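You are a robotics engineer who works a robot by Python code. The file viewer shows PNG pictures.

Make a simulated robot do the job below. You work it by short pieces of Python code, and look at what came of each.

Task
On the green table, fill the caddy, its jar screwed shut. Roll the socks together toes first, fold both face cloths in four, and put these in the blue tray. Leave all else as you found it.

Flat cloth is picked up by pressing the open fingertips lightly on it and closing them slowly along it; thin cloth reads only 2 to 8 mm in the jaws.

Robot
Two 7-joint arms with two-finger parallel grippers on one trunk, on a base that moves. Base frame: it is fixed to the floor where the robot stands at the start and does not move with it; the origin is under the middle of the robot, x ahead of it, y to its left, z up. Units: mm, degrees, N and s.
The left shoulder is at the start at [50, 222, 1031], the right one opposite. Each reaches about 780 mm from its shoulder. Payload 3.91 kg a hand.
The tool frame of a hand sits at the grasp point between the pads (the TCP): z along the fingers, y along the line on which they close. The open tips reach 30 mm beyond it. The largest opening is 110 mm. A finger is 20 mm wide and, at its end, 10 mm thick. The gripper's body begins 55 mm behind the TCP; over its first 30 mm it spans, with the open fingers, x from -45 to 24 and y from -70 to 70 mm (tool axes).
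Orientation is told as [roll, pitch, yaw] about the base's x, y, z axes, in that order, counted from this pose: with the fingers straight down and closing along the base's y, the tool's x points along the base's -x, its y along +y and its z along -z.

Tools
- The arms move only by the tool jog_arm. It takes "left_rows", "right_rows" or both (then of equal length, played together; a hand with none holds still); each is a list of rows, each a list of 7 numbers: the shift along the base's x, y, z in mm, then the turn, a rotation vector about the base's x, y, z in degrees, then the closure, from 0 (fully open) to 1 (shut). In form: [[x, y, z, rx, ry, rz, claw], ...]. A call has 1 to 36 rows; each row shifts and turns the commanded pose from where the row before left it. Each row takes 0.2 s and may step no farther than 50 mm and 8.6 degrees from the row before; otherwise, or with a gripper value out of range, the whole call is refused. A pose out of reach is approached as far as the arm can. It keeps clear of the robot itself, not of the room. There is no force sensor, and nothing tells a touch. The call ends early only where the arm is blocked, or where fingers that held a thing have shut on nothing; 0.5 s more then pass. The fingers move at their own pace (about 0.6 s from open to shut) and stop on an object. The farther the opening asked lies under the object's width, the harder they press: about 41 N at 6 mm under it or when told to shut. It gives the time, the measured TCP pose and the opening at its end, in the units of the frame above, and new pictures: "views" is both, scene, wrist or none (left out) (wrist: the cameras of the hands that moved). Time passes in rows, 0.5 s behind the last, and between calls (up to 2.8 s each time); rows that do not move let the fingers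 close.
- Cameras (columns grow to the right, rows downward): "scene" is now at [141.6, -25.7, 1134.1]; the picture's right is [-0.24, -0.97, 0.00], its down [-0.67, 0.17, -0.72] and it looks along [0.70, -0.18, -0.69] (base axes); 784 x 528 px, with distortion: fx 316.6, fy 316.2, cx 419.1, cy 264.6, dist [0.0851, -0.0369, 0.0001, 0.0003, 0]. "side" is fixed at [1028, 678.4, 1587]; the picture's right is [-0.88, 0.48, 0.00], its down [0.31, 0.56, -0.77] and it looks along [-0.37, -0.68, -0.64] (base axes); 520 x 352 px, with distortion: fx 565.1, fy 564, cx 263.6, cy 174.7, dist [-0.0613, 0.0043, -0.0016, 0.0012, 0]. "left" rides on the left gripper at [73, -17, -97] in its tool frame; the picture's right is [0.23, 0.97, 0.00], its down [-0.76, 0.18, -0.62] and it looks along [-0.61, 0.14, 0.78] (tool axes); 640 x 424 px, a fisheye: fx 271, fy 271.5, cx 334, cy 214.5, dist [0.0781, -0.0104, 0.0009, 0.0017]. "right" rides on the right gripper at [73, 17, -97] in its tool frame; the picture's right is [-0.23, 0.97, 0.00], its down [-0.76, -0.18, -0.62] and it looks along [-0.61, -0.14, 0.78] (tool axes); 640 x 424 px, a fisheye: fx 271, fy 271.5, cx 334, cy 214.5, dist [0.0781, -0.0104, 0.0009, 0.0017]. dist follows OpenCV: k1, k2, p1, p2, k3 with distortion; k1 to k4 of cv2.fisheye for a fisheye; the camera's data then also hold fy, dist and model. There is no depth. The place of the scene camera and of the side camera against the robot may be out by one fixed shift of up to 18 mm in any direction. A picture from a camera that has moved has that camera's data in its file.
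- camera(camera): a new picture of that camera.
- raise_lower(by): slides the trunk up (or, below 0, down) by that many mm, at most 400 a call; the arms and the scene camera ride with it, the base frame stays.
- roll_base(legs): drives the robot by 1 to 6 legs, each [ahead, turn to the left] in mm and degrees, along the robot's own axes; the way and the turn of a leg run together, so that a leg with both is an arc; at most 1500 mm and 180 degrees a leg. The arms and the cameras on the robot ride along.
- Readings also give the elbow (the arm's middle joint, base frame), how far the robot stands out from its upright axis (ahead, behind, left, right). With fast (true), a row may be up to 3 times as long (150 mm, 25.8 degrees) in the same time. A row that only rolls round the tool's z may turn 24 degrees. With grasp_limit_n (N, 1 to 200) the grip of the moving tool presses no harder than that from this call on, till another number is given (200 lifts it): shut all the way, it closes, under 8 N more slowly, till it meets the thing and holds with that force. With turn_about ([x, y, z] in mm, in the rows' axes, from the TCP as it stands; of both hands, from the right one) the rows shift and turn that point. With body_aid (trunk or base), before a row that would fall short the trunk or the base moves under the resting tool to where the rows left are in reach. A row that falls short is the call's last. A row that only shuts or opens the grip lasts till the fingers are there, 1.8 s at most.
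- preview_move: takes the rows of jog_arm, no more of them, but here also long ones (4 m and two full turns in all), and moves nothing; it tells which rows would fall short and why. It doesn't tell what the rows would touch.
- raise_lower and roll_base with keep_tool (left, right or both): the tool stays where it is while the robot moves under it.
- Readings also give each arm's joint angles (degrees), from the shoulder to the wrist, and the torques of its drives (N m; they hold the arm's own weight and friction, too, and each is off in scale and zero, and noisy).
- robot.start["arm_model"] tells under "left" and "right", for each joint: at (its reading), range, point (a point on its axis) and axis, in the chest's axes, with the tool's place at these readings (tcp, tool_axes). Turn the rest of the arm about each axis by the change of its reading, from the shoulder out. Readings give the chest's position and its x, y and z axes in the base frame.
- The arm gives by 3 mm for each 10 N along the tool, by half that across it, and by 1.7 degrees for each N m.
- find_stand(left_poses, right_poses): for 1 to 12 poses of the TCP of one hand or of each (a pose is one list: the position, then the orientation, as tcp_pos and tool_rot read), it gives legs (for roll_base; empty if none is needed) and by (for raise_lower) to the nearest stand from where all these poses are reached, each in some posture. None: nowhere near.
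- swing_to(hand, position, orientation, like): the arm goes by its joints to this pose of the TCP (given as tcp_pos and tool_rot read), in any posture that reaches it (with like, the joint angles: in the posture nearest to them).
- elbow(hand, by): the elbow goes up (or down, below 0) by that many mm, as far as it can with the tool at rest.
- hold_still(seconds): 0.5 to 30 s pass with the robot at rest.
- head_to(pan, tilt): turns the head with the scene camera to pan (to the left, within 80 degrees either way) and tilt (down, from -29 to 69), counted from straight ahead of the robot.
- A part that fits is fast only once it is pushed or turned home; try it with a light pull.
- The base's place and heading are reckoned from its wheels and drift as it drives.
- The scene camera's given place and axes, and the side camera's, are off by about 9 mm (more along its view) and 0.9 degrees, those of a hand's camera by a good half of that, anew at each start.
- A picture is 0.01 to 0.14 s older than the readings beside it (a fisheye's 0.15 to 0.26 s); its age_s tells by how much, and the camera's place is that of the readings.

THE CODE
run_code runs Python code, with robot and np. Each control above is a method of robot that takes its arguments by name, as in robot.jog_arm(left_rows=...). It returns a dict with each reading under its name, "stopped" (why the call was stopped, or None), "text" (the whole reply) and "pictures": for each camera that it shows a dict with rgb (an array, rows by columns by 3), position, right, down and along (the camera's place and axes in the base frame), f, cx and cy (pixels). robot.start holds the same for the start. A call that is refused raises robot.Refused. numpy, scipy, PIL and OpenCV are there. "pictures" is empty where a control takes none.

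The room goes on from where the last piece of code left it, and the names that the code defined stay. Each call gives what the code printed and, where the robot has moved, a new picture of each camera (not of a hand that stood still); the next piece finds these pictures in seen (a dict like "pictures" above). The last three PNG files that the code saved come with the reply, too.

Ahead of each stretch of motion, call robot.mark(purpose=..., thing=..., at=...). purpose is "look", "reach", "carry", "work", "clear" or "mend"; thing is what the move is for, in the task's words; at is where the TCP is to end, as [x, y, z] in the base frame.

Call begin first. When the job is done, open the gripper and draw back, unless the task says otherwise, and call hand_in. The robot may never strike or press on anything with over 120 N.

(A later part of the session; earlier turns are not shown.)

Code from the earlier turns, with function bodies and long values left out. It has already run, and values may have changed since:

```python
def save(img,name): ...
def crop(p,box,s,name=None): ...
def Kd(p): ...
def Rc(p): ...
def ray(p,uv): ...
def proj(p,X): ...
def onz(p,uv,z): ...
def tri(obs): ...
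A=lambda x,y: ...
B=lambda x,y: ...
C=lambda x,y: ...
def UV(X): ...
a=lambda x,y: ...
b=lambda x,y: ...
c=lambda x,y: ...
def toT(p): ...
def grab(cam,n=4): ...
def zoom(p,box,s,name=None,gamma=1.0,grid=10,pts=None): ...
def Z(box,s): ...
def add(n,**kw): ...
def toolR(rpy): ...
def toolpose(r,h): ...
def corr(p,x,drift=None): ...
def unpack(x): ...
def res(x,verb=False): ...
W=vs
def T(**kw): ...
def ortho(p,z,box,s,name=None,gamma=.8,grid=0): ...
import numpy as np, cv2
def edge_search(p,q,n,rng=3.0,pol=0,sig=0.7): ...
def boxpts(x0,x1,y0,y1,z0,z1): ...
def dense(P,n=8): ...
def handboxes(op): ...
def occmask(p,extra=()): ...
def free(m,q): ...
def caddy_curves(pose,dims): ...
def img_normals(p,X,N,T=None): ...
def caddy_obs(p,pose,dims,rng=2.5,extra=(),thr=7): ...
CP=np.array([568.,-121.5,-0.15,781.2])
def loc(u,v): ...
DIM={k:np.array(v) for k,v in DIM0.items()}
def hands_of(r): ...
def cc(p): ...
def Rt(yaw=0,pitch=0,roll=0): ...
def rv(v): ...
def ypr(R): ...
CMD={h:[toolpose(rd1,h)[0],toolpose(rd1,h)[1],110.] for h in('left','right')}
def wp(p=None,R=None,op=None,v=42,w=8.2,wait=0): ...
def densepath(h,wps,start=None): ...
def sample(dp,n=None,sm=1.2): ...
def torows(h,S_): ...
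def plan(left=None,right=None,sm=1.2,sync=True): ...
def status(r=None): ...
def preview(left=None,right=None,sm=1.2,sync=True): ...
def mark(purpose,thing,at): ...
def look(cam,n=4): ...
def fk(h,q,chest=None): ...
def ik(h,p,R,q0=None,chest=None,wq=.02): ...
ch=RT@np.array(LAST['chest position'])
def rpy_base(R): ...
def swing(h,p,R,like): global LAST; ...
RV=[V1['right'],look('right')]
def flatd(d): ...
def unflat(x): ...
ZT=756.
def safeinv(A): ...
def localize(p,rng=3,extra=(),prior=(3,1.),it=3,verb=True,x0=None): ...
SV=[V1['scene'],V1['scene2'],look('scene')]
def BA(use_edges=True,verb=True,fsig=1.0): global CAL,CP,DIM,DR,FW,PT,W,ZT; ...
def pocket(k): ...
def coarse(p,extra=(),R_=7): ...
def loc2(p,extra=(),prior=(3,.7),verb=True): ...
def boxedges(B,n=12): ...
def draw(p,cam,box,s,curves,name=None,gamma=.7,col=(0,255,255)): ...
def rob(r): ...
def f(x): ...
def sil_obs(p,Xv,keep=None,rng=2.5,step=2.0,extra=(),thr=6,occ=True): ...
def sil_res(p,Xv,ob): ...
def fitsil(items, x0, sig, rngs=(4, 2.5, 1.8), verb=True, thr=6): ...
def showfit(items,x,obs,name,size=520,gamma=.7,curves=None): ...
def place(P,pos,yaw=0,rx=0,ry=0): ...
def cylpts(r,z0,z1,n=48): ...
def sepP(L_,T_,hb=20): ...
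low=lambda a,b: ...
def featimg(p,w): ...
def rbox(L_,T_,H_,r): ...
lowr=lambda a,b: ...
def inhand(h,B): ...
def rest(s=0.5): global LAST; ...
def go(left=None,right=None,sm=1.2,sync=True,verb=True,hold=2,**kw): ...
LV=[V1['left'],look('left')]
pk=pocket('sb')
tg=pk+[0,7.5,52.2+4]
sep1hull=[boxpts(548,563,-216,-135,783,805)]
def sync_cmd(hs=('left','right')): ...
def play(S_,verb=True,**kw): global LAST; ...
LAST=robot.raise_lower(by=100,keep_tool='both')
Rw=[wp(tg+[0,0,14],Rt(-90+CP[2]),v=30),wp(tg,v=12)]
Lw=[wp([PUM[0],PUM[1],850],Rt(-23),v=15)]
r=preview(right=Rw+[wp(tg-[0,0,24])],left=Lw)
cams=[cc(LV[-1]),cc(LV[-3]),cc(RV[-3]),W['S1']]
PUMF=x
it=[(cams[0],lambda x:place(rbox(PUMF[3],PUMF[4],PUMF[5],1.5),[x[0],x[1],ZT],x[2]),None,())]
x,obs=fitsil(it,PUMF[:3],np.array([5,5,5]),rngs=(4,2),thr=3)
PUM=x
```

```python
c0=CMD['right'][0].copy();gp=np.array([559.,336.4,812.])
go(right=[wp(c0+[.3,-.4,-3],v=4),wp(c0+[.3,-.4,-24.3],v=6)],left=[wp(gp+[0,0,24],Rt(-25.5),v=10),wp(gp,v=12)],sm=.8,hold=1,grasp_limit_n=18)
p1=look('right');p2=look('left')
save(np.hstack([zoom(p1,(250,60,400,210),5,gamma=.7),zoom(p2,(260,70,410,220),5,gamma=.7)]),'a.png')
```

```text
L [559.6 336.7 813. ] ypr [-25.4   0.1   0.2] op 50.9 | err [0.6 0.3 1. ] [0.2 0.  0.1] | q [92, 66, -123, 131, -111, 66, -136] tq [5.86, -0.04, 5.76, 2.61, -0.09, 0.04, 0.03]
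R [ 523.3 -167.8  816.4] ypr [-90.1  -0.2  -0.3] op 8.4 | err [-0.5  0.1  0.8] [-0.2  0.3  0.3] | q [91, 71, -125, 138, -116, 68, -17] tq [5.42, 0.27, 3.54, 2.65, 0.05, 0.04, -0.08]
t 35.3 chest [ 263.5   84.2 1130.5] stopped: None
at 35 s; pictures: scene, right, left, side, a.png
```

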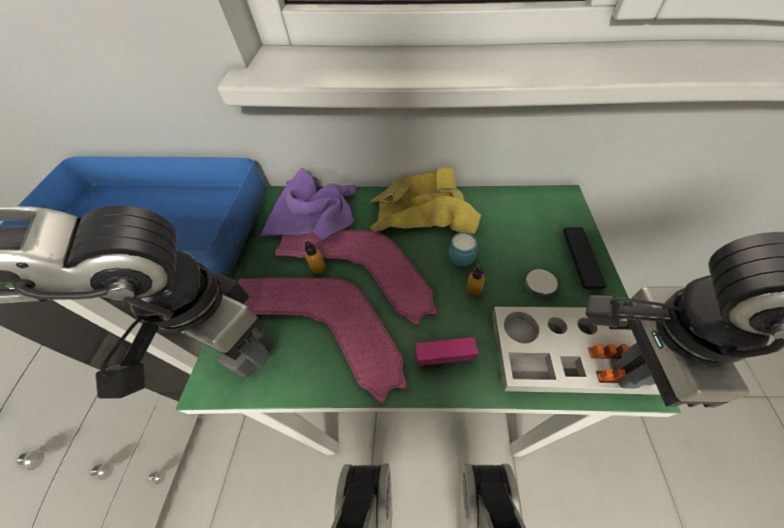

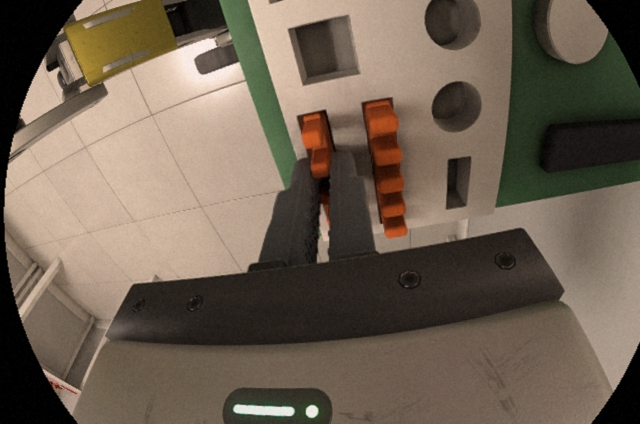

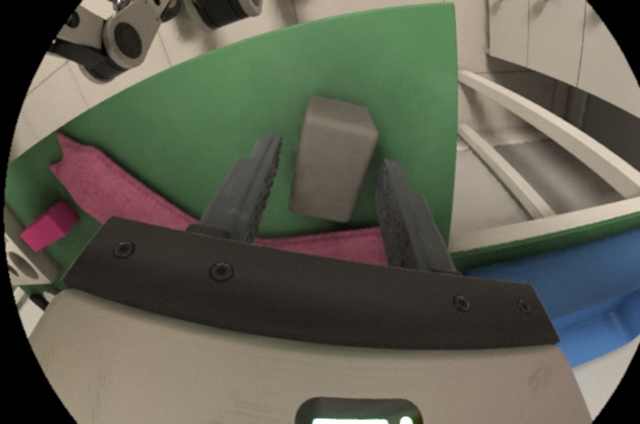

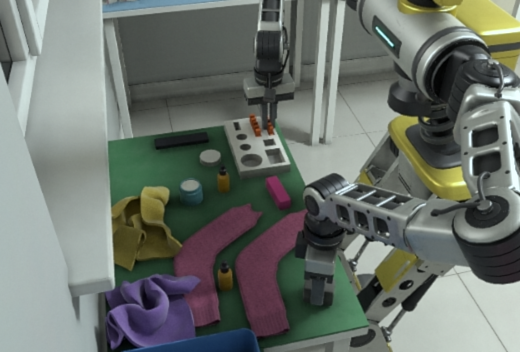

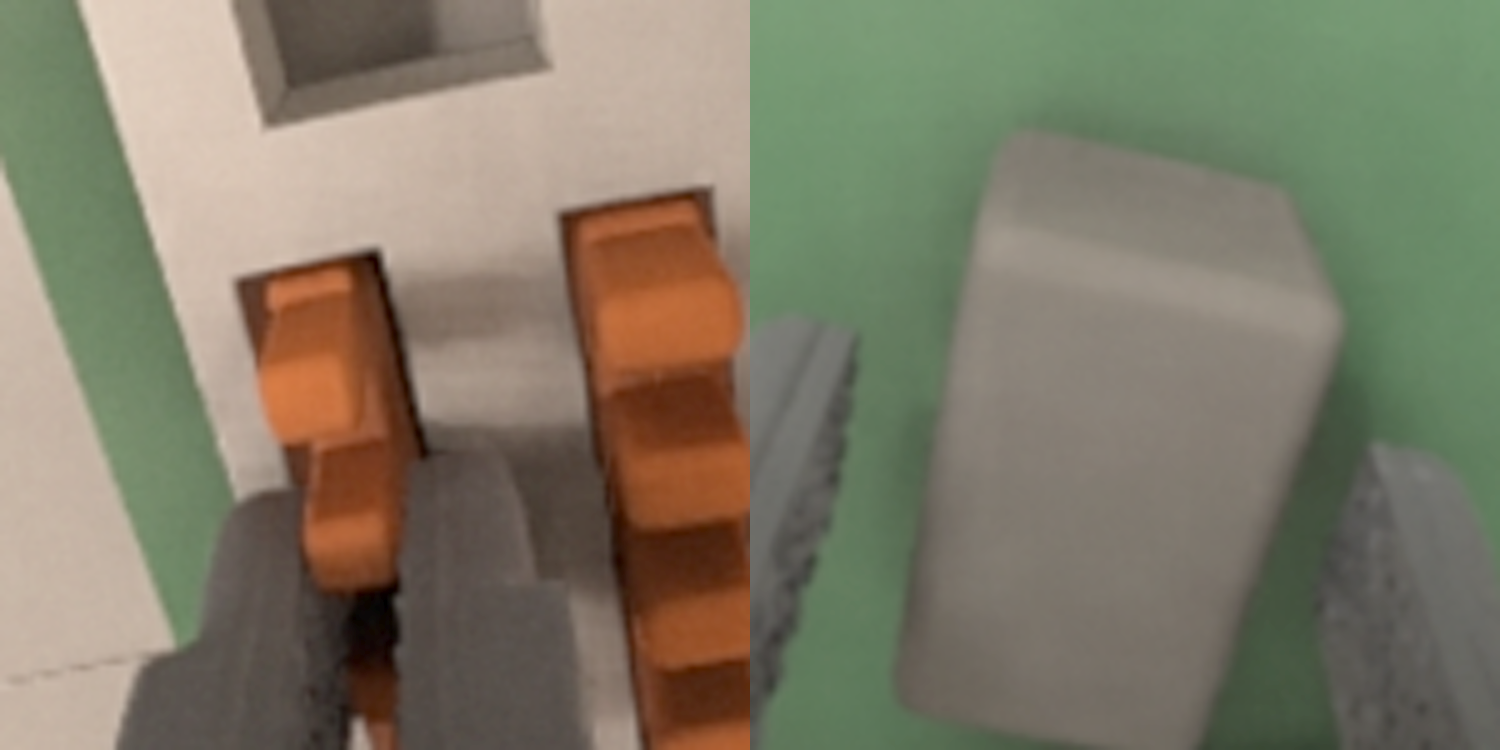

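```python
go(right=[wp(op=19)],left=[wp(op=0)],sm=.01,hold=0,grasp_limit_n=22)
pk=pocket('pum');tg=pk+[0,0,54.2+4.5]
c0=CMD['right'][0].copy();l0_=CMD['left'][0].copy()
Rw=[wp(c0+[0,0,36],v=20),wp([600,-200,880],Rt(-60),40),wp([715,-200,900],Rt(0),72)]
Lw=[wp(l0_+[0,-5,45],v=25),wp([545,150,875],Rt(35)),wp(tg+[0,12,22],Rt(90+CP[2])),wp(tg,v=14)]
r=preview(right=Rw,left=Lw+[wp(tg-[0,0,25])],sync=False)
if 'every row' in r['text']:
    mark('carry','pumice stone',tg-[0,0,25])
    go(left=Lw,right=Rw,sync=False)
    RV.append(look('right'));SV.append(look('scene'));LV.append(look('left'))
    seph=[boxpts(515,563,-216,-135,783,805)]
    ex=inhand('left',boxpts(-29,29,-18,18,12,56))
    pl,x,ob=loc2(LV[-1],extra=ex+seph,prior=(3,.6));ps,_,_=loc2(SV[-1],extra=ex+seph,prior=(2,.1))
    t,R,_=LV[-1]['hands']['left'];c_=t+R@[0,0,54.2];print(c_,pk)
    zoom(LV[-1],(130,0,530,270),4,'a.png',.7,pts=ob[1])
```

```text
L [559.5 336.6 812.9] ypr [-25.4   0.1   0.2] op 33.1 | err [0.5 0.2 0.9] [0.2 0.  0.1] | q [92, 66, -123, 131, -111, 66, -136] tq [6.27, 0.0, 5.99, 2.37, 0.03, 0.11, -0.03]
R [ 523.2 -167.8  816.3] ypr [-90.6  -0.2  -0.3] op 19.4 | err [-0.6  0.   0.7] [-0.2  0.3 -0.2] | q [91, 71, -125, 138, -116, 68, -17] tq [5.23, 0.13, 3.49, 2.57, 0.05, 0.02, -0.07]
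t 36.4 chest [ 263.5   84.2 1130.5] stopped: None
20 rows: every row is in reach
L [537.3 -54.9 842.9] ypr [89.6  0.3  0.1] op 33.1 | err [0.1 0.7 0.5] [-0.3  0.1  0. ] | q [81, -12, -102, 92, -99, 80, 15] tq [8.76, -0.64, 8.45, 1.61, 0.01, 0.12, -0.08]
R [ 714.5 -201.   901.1] ypr [ 0.2  0.1 -0.1] op 72.2 | err [-0.5 -1.   1.1] [-0.1  0.1  0.2] | q [102, 56, -114, 100, -86, 76, -138] tq [10.06, -0.81, 5.49, 0.01, 0.04, 0.06, -0.07]
t 40.7 chest [ 263.5   84.2 1130.8] stopped: None
left n 167 rms 0.15 [-0.25  0.28 -1.99 -0.02 -0.04 -0.44]
scene n 18 rms 0.1 [-0.05 -0.19  0.18  0.   -0.   -0.  ]
[537.18 -55.13 788.7 ] [537.15 -55.53 783.65]
at 41 s; pictures: scene, right, left, side, a.png
```

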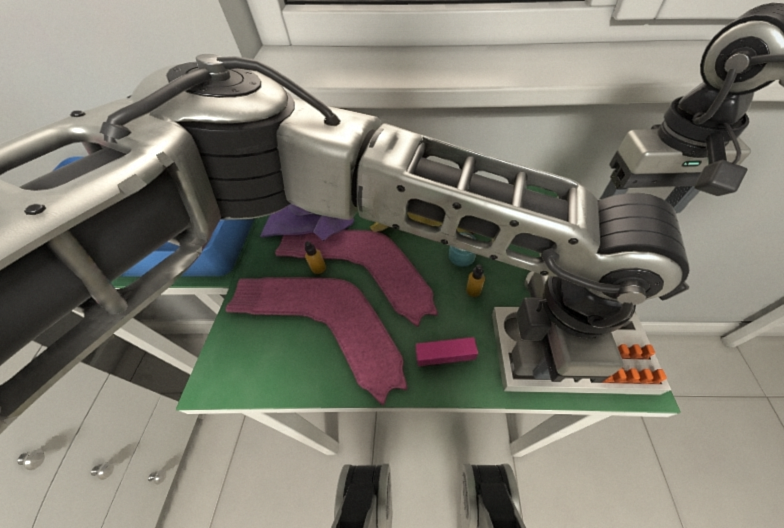

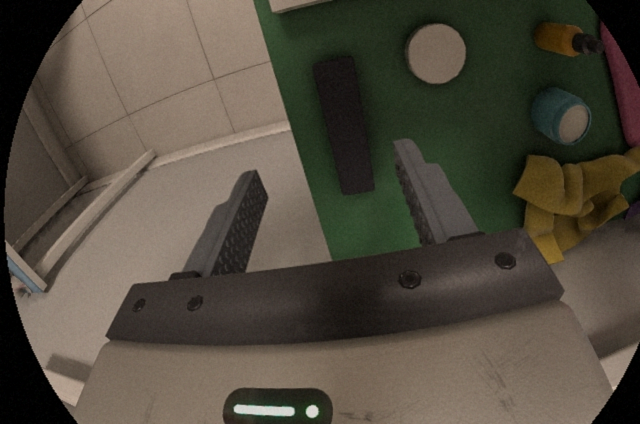

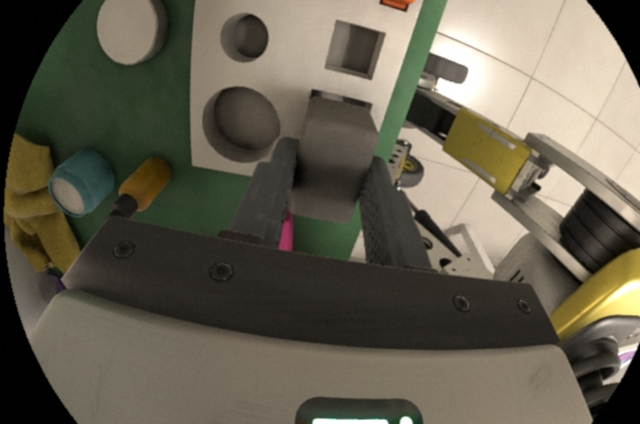

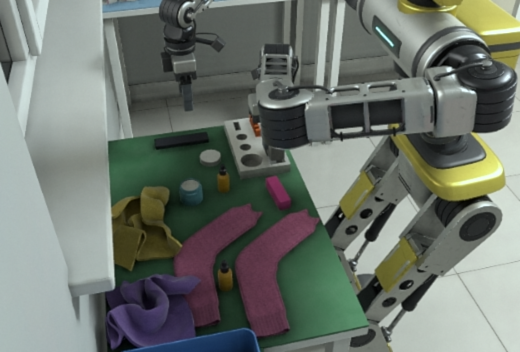

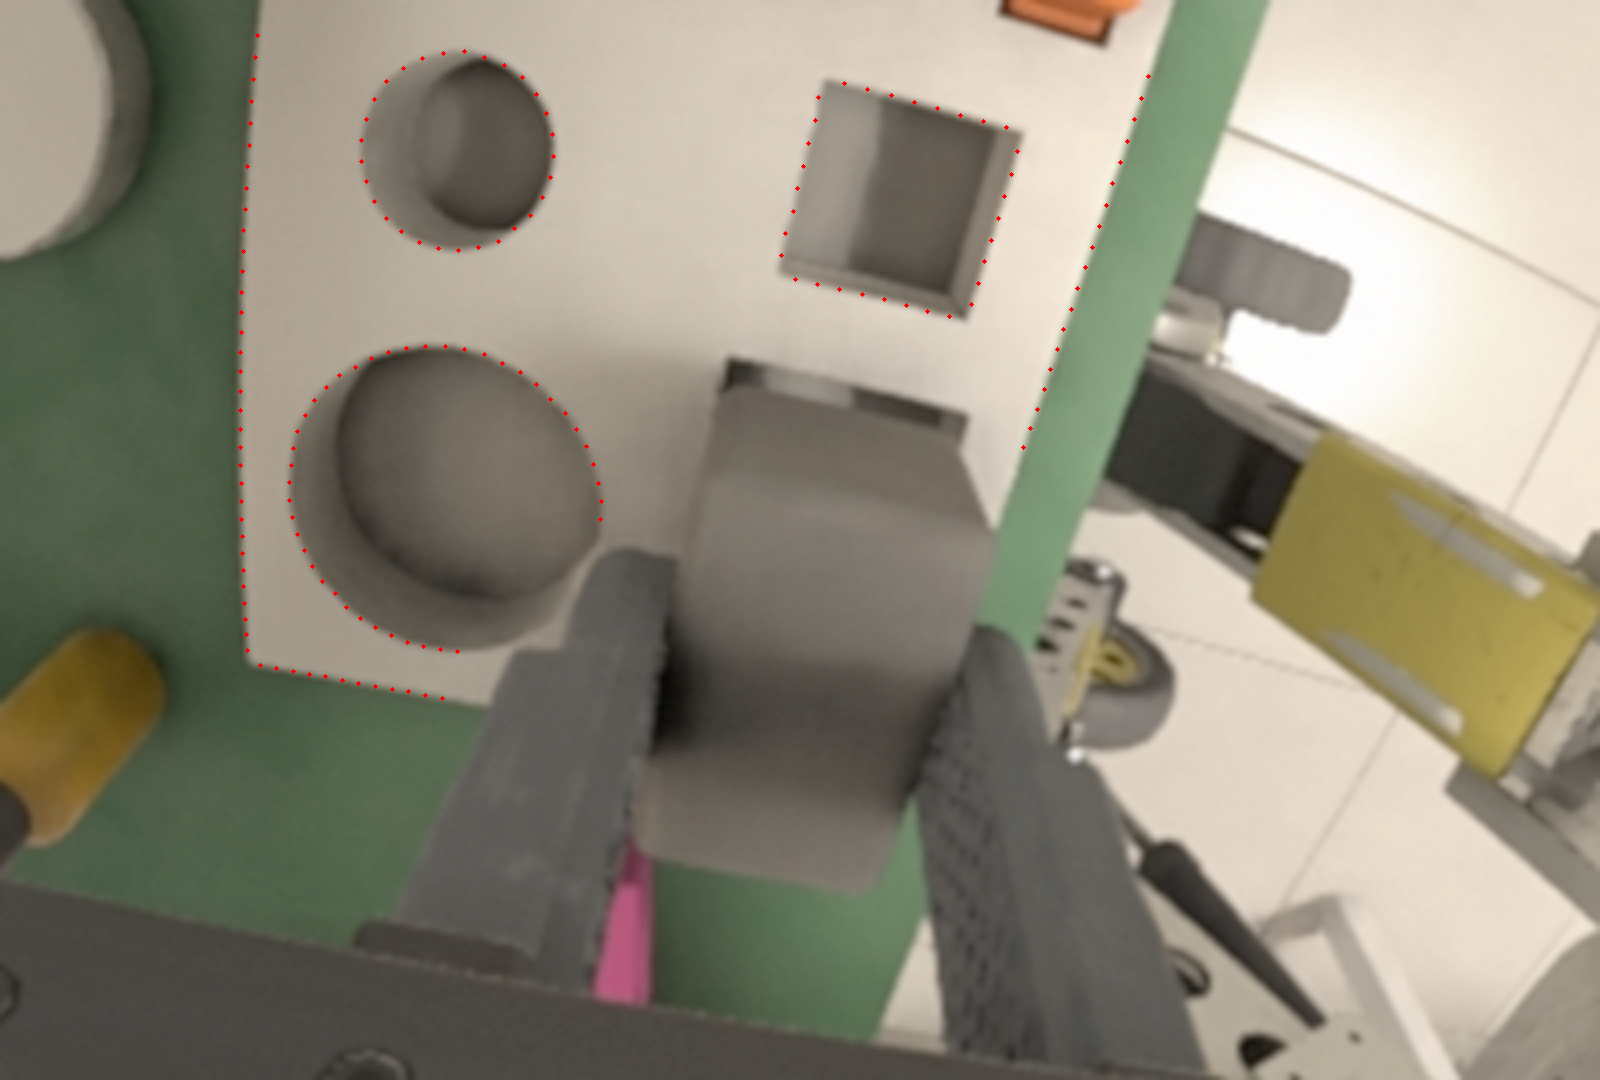

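```python
FEAT=(.6,-1,.4);pg=cc(p2)
it=[(pg,lambda x:place(rbox(x[4],x[5],x[6],x[7]),x[:3],x[3]),None,())]
x,obs=fitsil(it,[559,336.4,ZT,-25.5,53,33.3,39.4,2.5],np.array([5,5,1,3,1,.3,1,1]),rngs=(4,2),thr=3);showfit(it,x,obs,'a.png',600)
def transfer(X,pa,pb): return (np.array(X)-pa['position'])@Rc(pa)@Rc(pb).T+pb['position']
Xv=transfer(it[0][1](x),pg,pl);cb=transfer(x[:3],pg,pl);print(cb,pk,DIM['pum'])
bx=transfer(place(boxpts(-x[4]/2,x[4]/2,-x[5]/2,x[5]/2,0,x[6]),x[:3],x[3]),pg,pl);print(bx)
a1=draw(LV[-1],pl,(270,70,410,230),5,boxedges(bx));a2=draw(SV[-1],ps,(490,320,570,411),8.8,boxedges(bx))
save(np.hstack([a1,a2[:800]]),'b.png')
```

```text
fit [558.96 336.83 758.98 -25.43  52.91  33.34  39.59   3.78] 
 sd [0.35 0.09 0.8  0.13 0.44 0.2  0.5  0.33] [(154, 0.17)]
[537.63 -56.83 790.85] [537.15 -55.53 783.65] [-31.2   64.55  17.66  27.9 ]
[[554.24 -83.33 790.94]
 [554.11 -83.26 830.53]
 [520.89 -83.24 790.84]
 [520.77 -83.16 830.43]
 [554.38 -30.42 790.85]
 [554.25 -30.35 830.44]
 [521.03 -30.33 790.76]
 [520.91 -30.25 830.34]]
at 41 s; pictures: a.png, b.png
```

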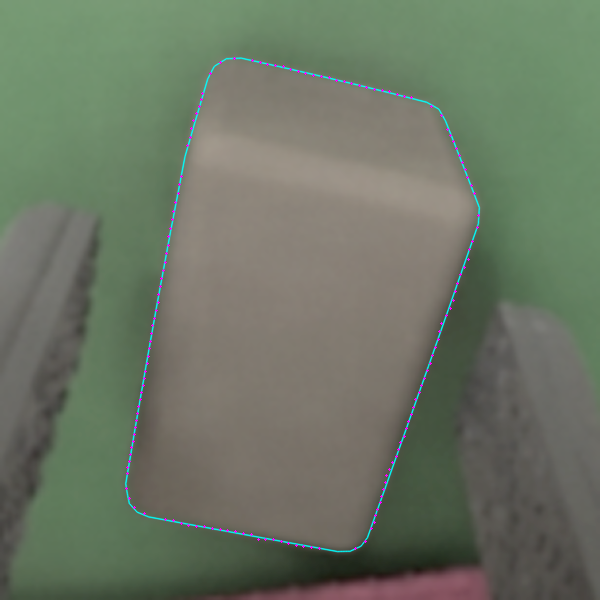

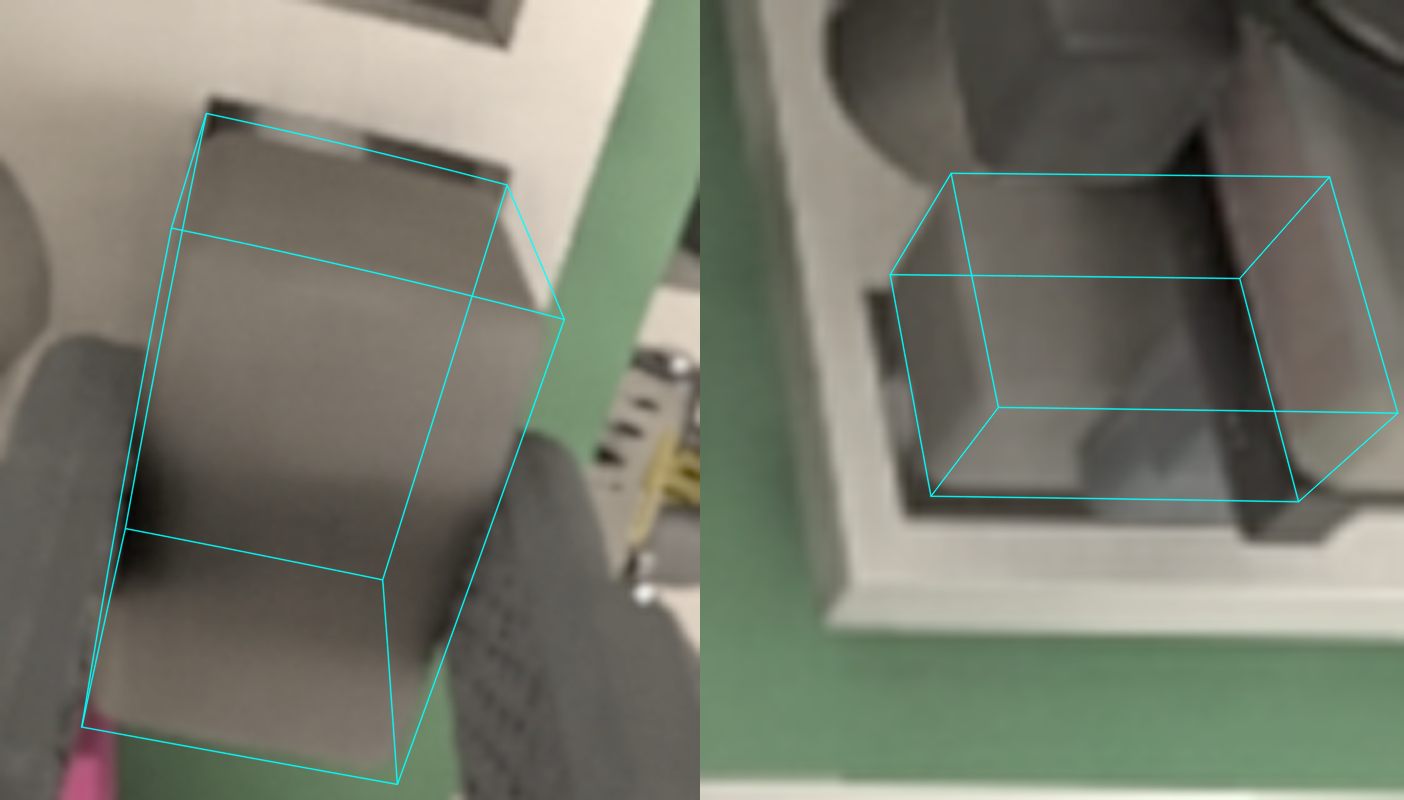

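```python
c0=CMD['left'][0].copy()
go(left=[wp(c0+[-.5,1.0,-3.5],v=4),wp(c0+[-.5,1.0,-26],v=6)],sm=.8,hold=1)
p1=look('left');p2=look('scene')
save(np.hstack([zoom(p1,(260,70,410,220),5,gamma=.7),zoom(p2,(480,300,580,400),7.5,gamma=.7)]),'a.png')
# jar and lid from the resting views
FEAT=(-1,0,1)
cams=[W['S1'],W['L1'],W['R2'],cc(RV[-1]),pl]
jarP=lambda x:place(np.vstack([cylpts(x[2]-1.5,0,x[3]+1.5),cylpts(x[2],1.5,x[3]),cylpts(x[4],x[3],x[5])]),[x[0],x[1],ZT])
it=[(p_,jarP,None,()) for p_ in cams]
x,obs=fitsil(it,[743,19,23.5,30,21.5,42],np.array([5,5,3,5,3,5]),rngs=(4,2.5,2),thr=3);showfit(it,x,obs,'b.png');JAR=x
FEAT=(.6,-.3,.6)
cams=[W['S1'],W['L1'],W['R1'],W['R2'],cc(RV[-1]),pl]
it=[(p_,lambda x:place(cylpts(x[2],0,x[3]),[x[0],x[1],ZT]),None,()) for p_ in cams]
x,obs=fitsil(it,[680,-106,24,12],np.array([5,5,3,5]),rngs=(4,2.5,2),thr=3);showfit(it,x,obs,'c.png');LID=x
```

```text
L [536.9 -54.1 817.4] ypr [89.5  0.3  0.1] op 33.1 | err [0.2 0.4 1. ] [-0.3  0.1 -0.1] | q [78, -13, -104, 90, -101, 78, 15] tq [8.46, -1.53, 8.01, 1.62, -0.09, 0.04, 0.02]
R [ 714.5 -201.   901.1] ypr [ 0.2  0.1 -0.1] op 72.2 | err [-0.5 -1.   1.1] [-0.1  0.1  0.2] | q [102, 56, -114, 100, -86, 76, -138] tq [10.2, -1.36, 5.48, 0.08, 0.05, 0.05, -0.06]
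t 42.4 chest [ 263.5   84.2 1130.8] stopped: None
fit [742.55  18.62  23.5   35.58  21.35  42.75] 
 sd [0.09 0.08 0.07 0.84 0.31 0.45] [(64, 0.3), (60, 0.55), (62, 0.74), (71, 0.61), (44, 0.94)]
fit [ 679.74 -105.78   23.87   14.3 ] 
 sd [0.08 0.07 0.07 0.2 ] [(47, 0.35), (47, 0.27), (43, 0.39), (50, 0.57), (45, 0.28), (38, 0.5)]
at 42 s; pictures: scene, left, side, a.png, b.png, c.png
```

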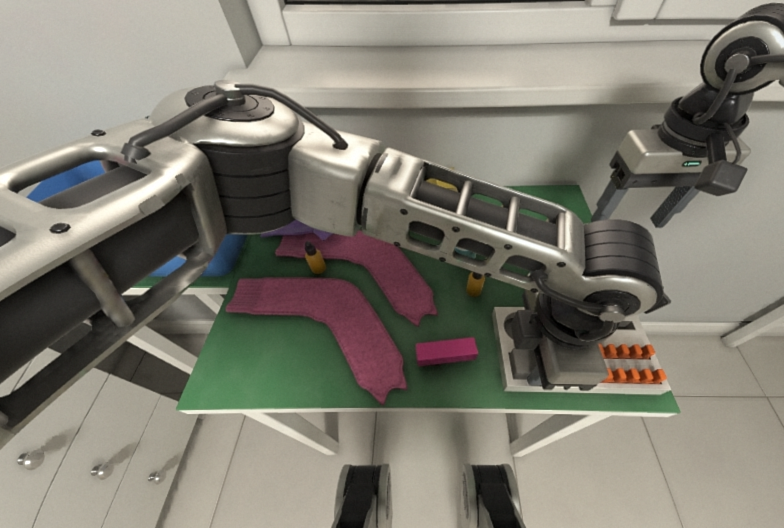

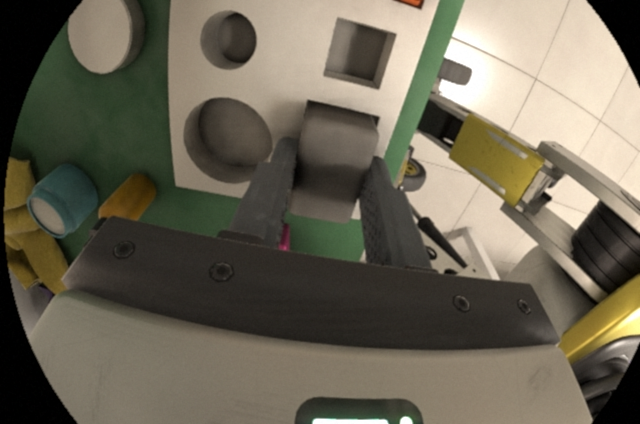

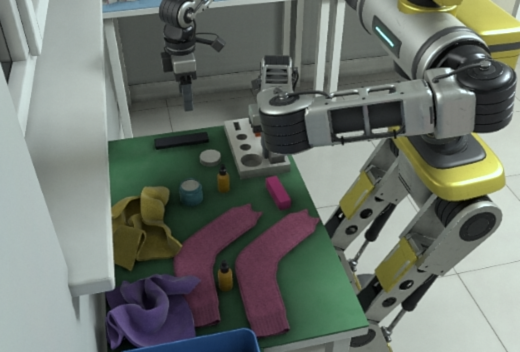

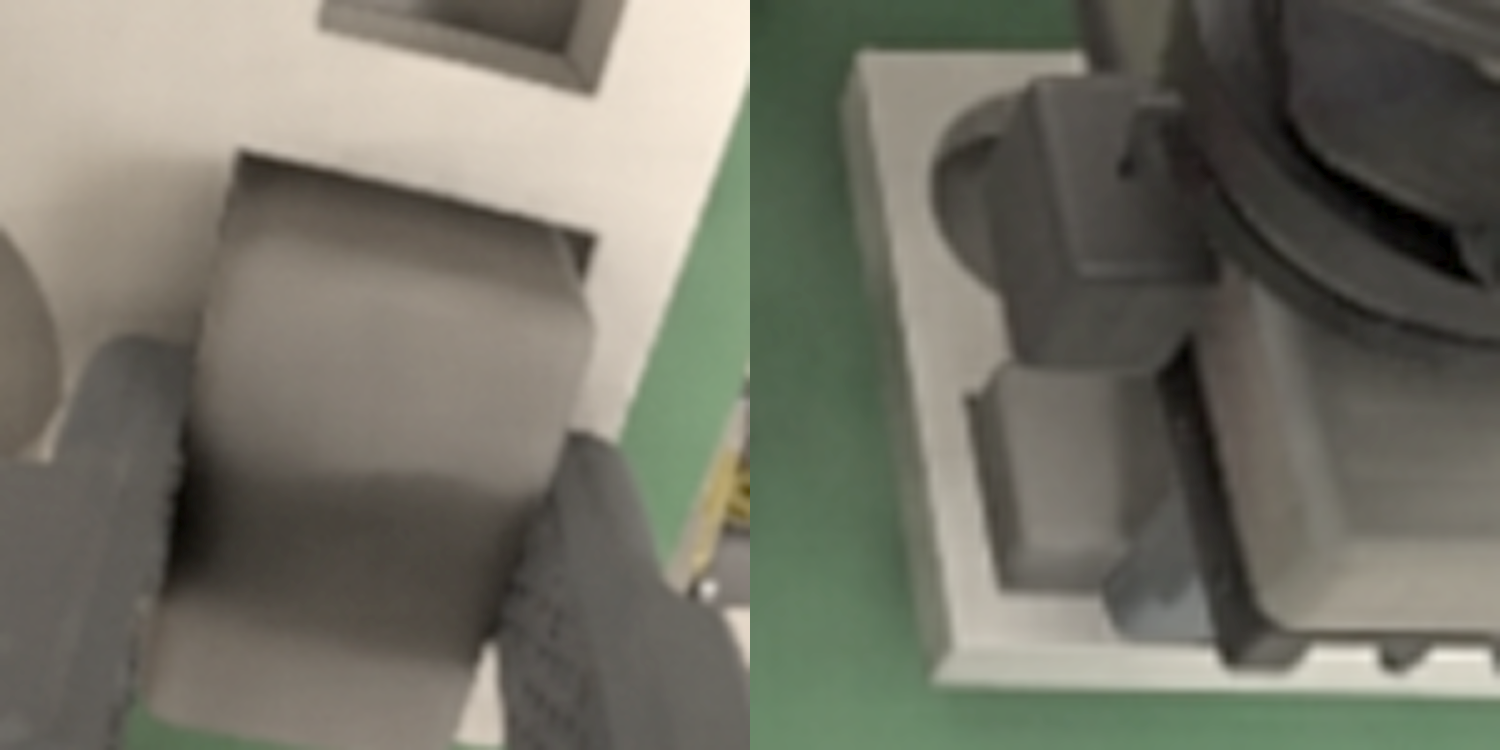

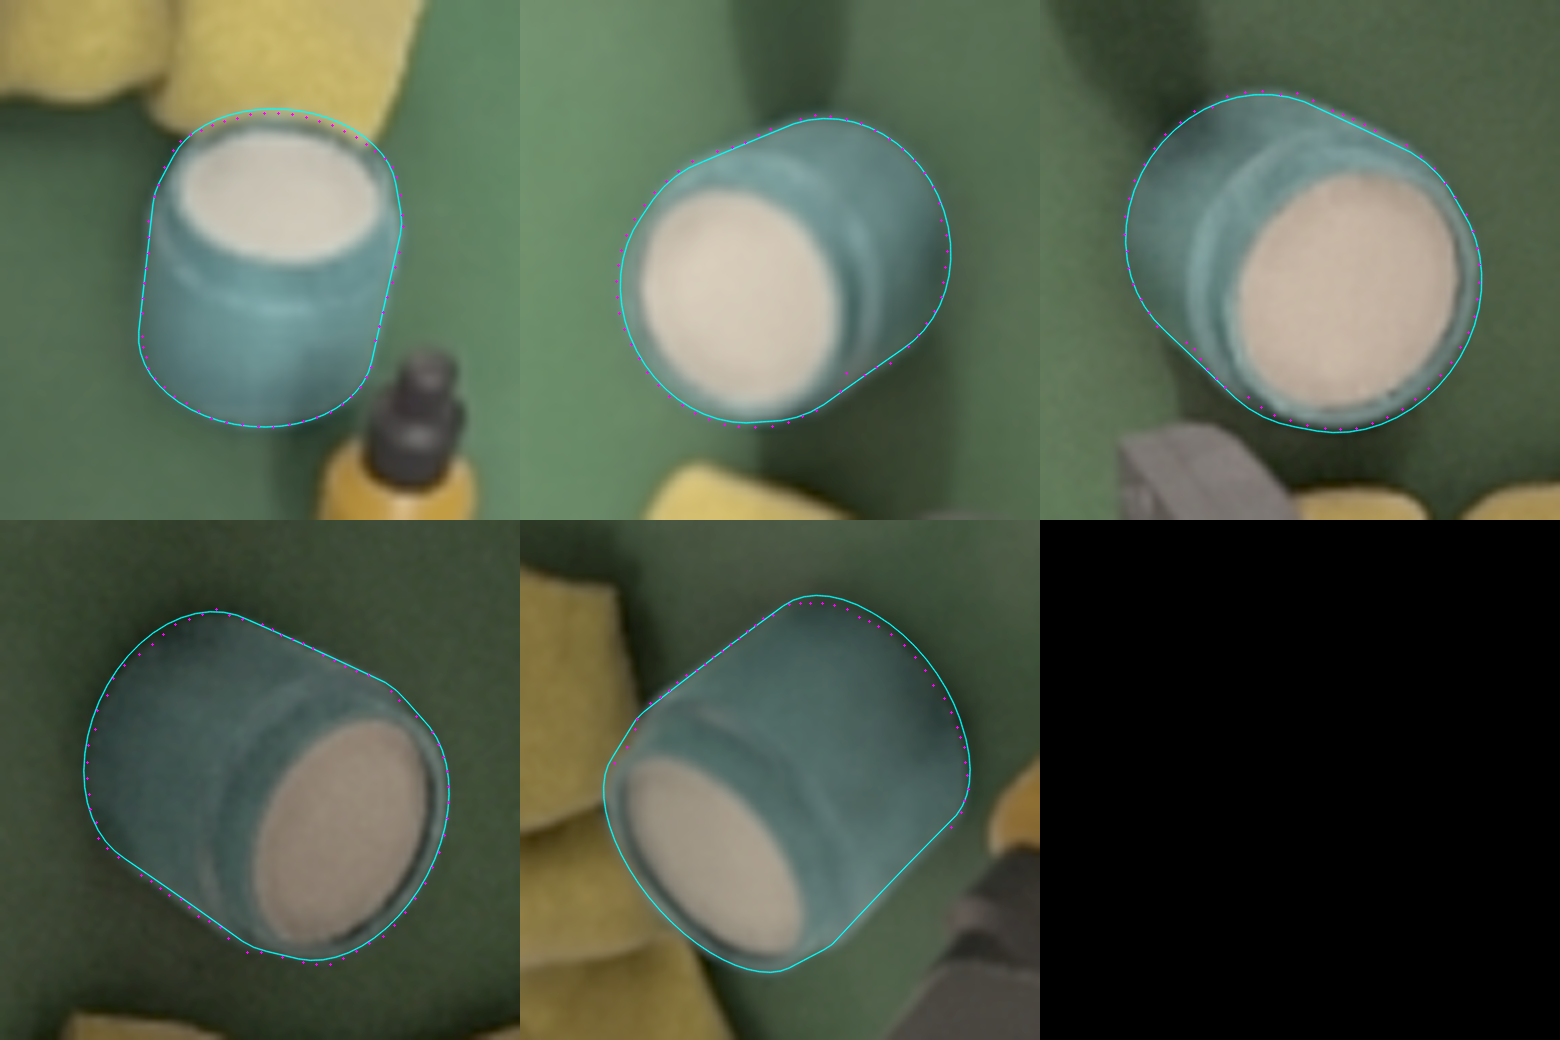

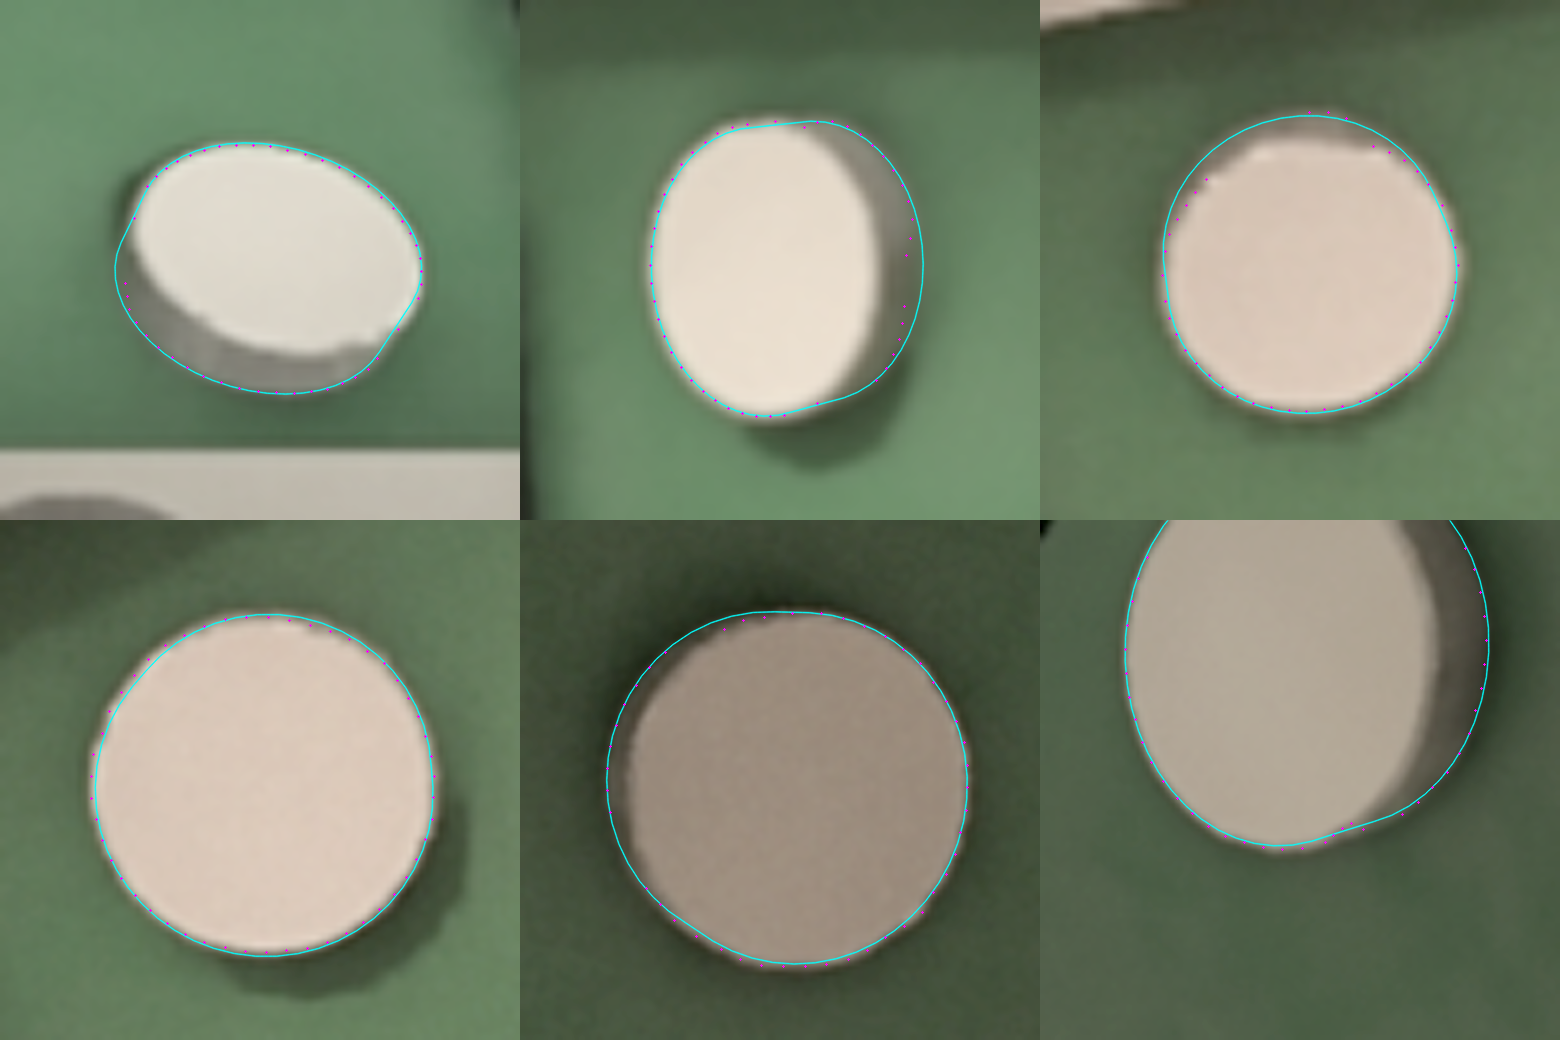

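```python
beta=-55;bd=np.array([np.cos(np.radians(beta)),np.sin(np.radians(beta)),0])
JB=np.array([705.,40,872]) # jar bottom centre while held
RL=Rt(beta+180,90);gL=JB+[0,0,11]-12*bd
q=np.array(LAST['left_joint angles'])
l0_=CMD['left'][0].copy()
Lw=[wp(l0_+[0,0,40],v=22),wp([570,60,895],Rt(100,30),60),wp(gL-95*bd+[0,0,5],RL,75)]
for p_,R_,o_ in plan(left=Lw+[wp(gL)])['left'][::2]:
    q,e=ik('left',p_,R_,q0=q);pts=fk('left',q)[2];print(p_.round(0),q.round(0),round(e,1),'elbow',pts[3].round(0),'wrist',pts[5].round(0))
Rw=[wp(wait=4),wp([742.6,10,880],Rt(22),66,v=35),wp([742.6,18.6,848],v=20)]
preview(left=Lw,right=Rw,sync=False)
preview(left=Lw+[wp(wait=8),wp(gL,v=20)],right=Rw+[wp(JB+[0,0,52]),wp(wait=22)],sync=False)
for ps_ in(30,0,-100,-200,-290):
    q,e=ik('right',JB+[0,0,63],Rt(ps_),q0=[95,20,-110,90,-85,75,-150-ps_]);print(ps_,q.round(0),round(e,1))
```

```text
[537. -55. 825.] [  79.  -13. -104.   91. -101.   79.   15.] 0.0 elbow [ 593.  222. 1073.] wrist [ 537.  -55. 1015.]
[540. -41. 860.] [  83.   -8. -100.   98. -100.   79.   18.] 0.0 elbow [ 603.  249. 1090.] wrist [ 539.  -30. 1050.]
[557.  14. 879.] [  81.   13.  -97.  117. -109.   70.   22.] 0.0 elbow [ 603.  354. 1082.] wrist [ 549.   72. 1060.]
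[573.  62. 894.] [  77.   32.  -94.  129. -118.   58.   21.] 0.0 elbow [ 567.  450. 1069.] wrist [ 552.  162. 1054.]
[591.  79. 893.] [  67.   43.  -92.  132. -134.   45.   24.] 0.0 elbow [ 523.  497. 1040.] wrist [ 545.  210. 1023.]
[609.  95. 891.] [  52.   51.  -85.  132. -152.   29.   28.] 0.0 elbow [ 472.  527. 1007.] wrist [538. 247. 982.]
[626. 112. 890.] [  26.   52.  -65.  127. -162.   14.   25.] 0.0 elbow [408. 530. 957.] wrist [534. 271. 936.]
[647. 120. 888.] [  11.   45.  -51.  119. -162.   -0.   17.] 0.0 elbow [366. 506. 916.] wrist [539. 277. 892.]
[689.  63. 884.] [  19.   32.  -55.  109. -162.    3.   16.] 0.0 elbow [408. 451. 888.] wrist [580. 219. 884.]
15 rows: every row is in reach
38 rows: every row is in reach
30 [ 103.   20. -107.   94.  -79.   77. -139.] 0.0
0 [ 103.   20. -107.   94.  -79.   77. -109.] 0.0
-100 [ 103.   20. -107.   94.  -79.   77.   -9.] 0.0
-200 [ 103.   20. -107.   94.  -79.   77.   91.] 0.0
-290 [ 123.    7. -135.   94.  -52.   55.  170.] 0.0
at 42 s; pictures: scene, side
```

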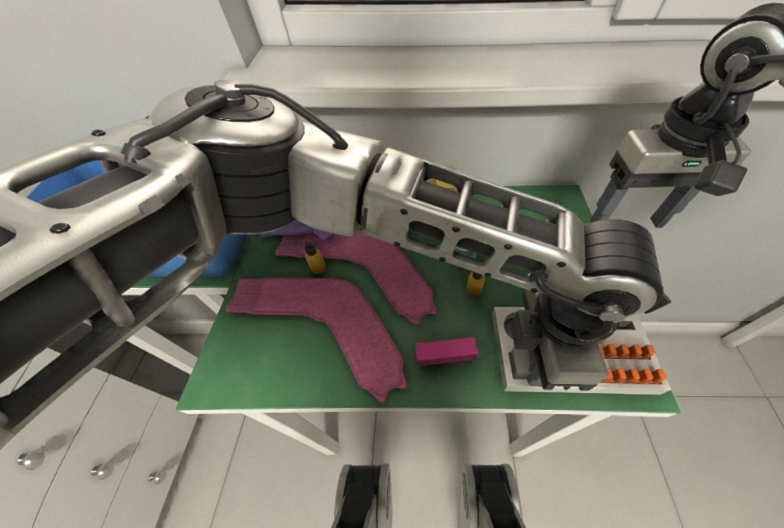

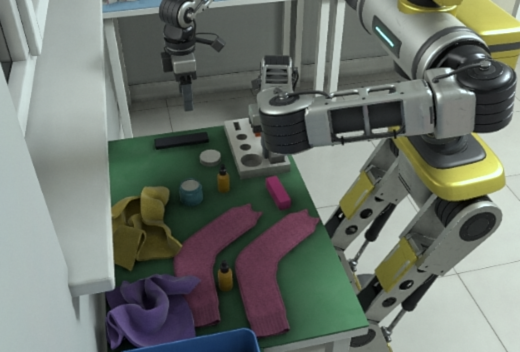

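```python
beta=-82;bd=np.array([np.cos(np.radians(beta)),np.sin(np.radians(beta)),0])
JB=np.array([690.,30,892]);RL=Rt(beta+180,90);gL=JB+[0,0,11]-12*bd
q=np.array(LAST['left_joint angles'])
Lw=[wp(l0_+[0,0,40],v=22),wp([590,60,905],Rt(92,30),60),wp(gL-100*bd+[0,0,5],RL,75)]
for p_,R_,o_ in plan(left=Lw+[wp(gL)])['left'][::2]:
    q,e=ik('left',p_,R_,q0=q);pts=fk('left',q)[2];print(p_.round(0),q.round(0),round(e,1),'elbow',pts[3].round(0),'wrist',pts[5].round(0))
Rw=[wp(wait=4),wp([742.6,10,880],Rt(beta+90),66,v=35),wp([742.6,18.6,848],v=20)]
preview(left=Lw,right=Rw,sync=False)
preview(left=Lw+[wp(wait=8),wp(gL,v=20)],right=Rw+[wp(JB+[0,0,50]),wp(wait=22)],sync=False)
preview(left=Lw+[wp(wait=4),wp(gL,v=30)],right=Rw+[wp(JB+[0,0,62]),wp(wait=8),wp(R=Rt(-100)),wp(R=Rt(-200)),wp(R=Rt(-270))],sync=False);
```

```text
[537. -55. 825.] [  79.  -13. -104.   91. -101.   79.   15.] 0.0 elbow [ 593.  222. 1073.] wrist [ 537.  -55. 1015.]
[544. -39. 863.] [  83.   -7.  -99.   99. -100.   79.   16.] 0.0 elbow [ 604.  254. 1090.] wrist [ 544.  -26. 1052.]
[572.  21. 888.] [  81.   16.  -95.  116. -105.   68.   12.] 0.0 elbow [ 601.  371. 1085.] wrist [ 570.   85. 1067.]
[598.  67. 905.] [  77.   36.  -91.  123. -104.   53.   -0.] 0.0 elbow [ 559.  464. 1072.] wrist [ 592.  178. 1060.]
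[620.  89. 906.] [ 68.  46. -88. 121. -96.  36. -18.] 0.0 elbow [ 517.  509. 1051.] wrist [ 608.  236. 1025.]
[642. 110. 907.] [ 50.  51. -73. 116. -72.  30. -52.] 0.0 elbow [ 470.  527. 1005.] wrist [624. 284. 981.]
[664. 131. 908.] [ 29.  47. -51. 106. -50.  38. -82.] 0.0 elbow [427. 512. 947.] wrist [640. 318. 931.]
[681.  97. 906.] [ 27.  37. -48.  99. -47.  39. -89.] 0.0 elbow [435. 473. 916.] wrist [654. 285. 906.]
[688.  42. 903.] [ 31.  29. -54.  95. -52.  34. -86.] 0.0 elbow [461. 437. 907.] wrist [662. 230. 903.]
15 rows: every row is in reach
38 rows: every row is in reach
58 rows: every row is in reach
at 42 s; pictures: scene, side
```

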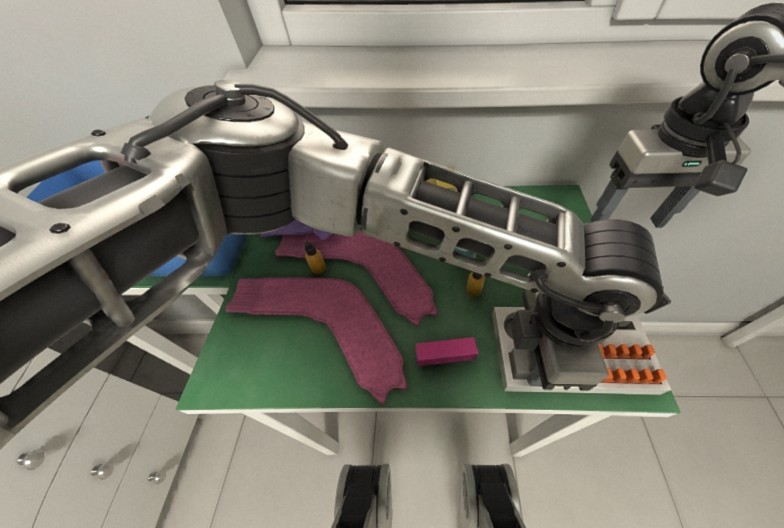

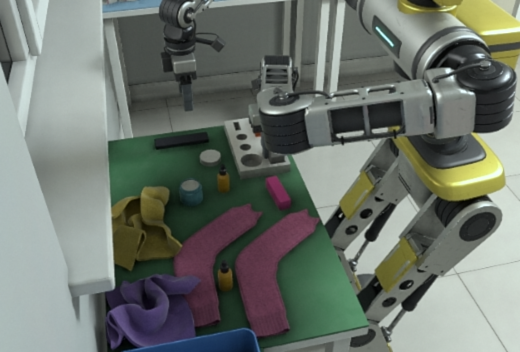

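```python
mark('clear','pumice stone',gL-110*bd)
go(left=[wp(op=45)],sm=.01,hold=0,verb=False)
Lw=[wp(l0_+[0,0,40],v=22),wp([590,60,905],Rt(92,30),60),wp(gL-112*bd+[0,0,3],RL,72)]
Rw=[wp(wait=6),wp([742.6,5,880],Rt(beta+90),66,v=35),wp([742.6,18.6,846],v=20)]
mark('reach','jar',[742.6,18.6,807])
go(left=Lw,right=Rw,sync=False)
RV.append(look('right'));SV.append(look('scene'));LV.append(look('left'))
FEAT=(-1,0,1)
it=[(cc(RV[-1]),lambda x:jarP(np.r_[x,JAR[2:]]),None,())]
x,obs=fitsil(it,JAR[:2],np.array([5,5]),rngs=(4,2.5,2),thr=3);showfit(it,x,obs,'b.png',700);JX=x
```

```text
L [673.2 153.  907.1] ypr [135.4  89.7  37.7] op 72.2 | err [0.5 0.2 1.1] [ 0.2  0.2 -0.3] | q [27, 47, -50, 101, -34, 42, -97] tq [7.96, 4.6, 6.86, 6.11, 0.61, 0.16, 0.01]
R [742.3  18.2 846.5] ypr [ 8.2  0.2 -0.2] op 66.1 | err [-0.3 -0.4  0.5] [-0.2  0.2  0.2] | q [92, 19, -110, 83, -86, 71, -125] tq [13.34, -0.2, 5.43, -0.11, 0.1, 0.12, -0.11]
t 46.7 chest [ 263.5   84.2 1129.7] stopped: None
fit [742.14  19.73] 
 sd [0.1  0.07] [(62, 0.38)]
at 47 s; pictures: scene, right, left, side, b.png
```

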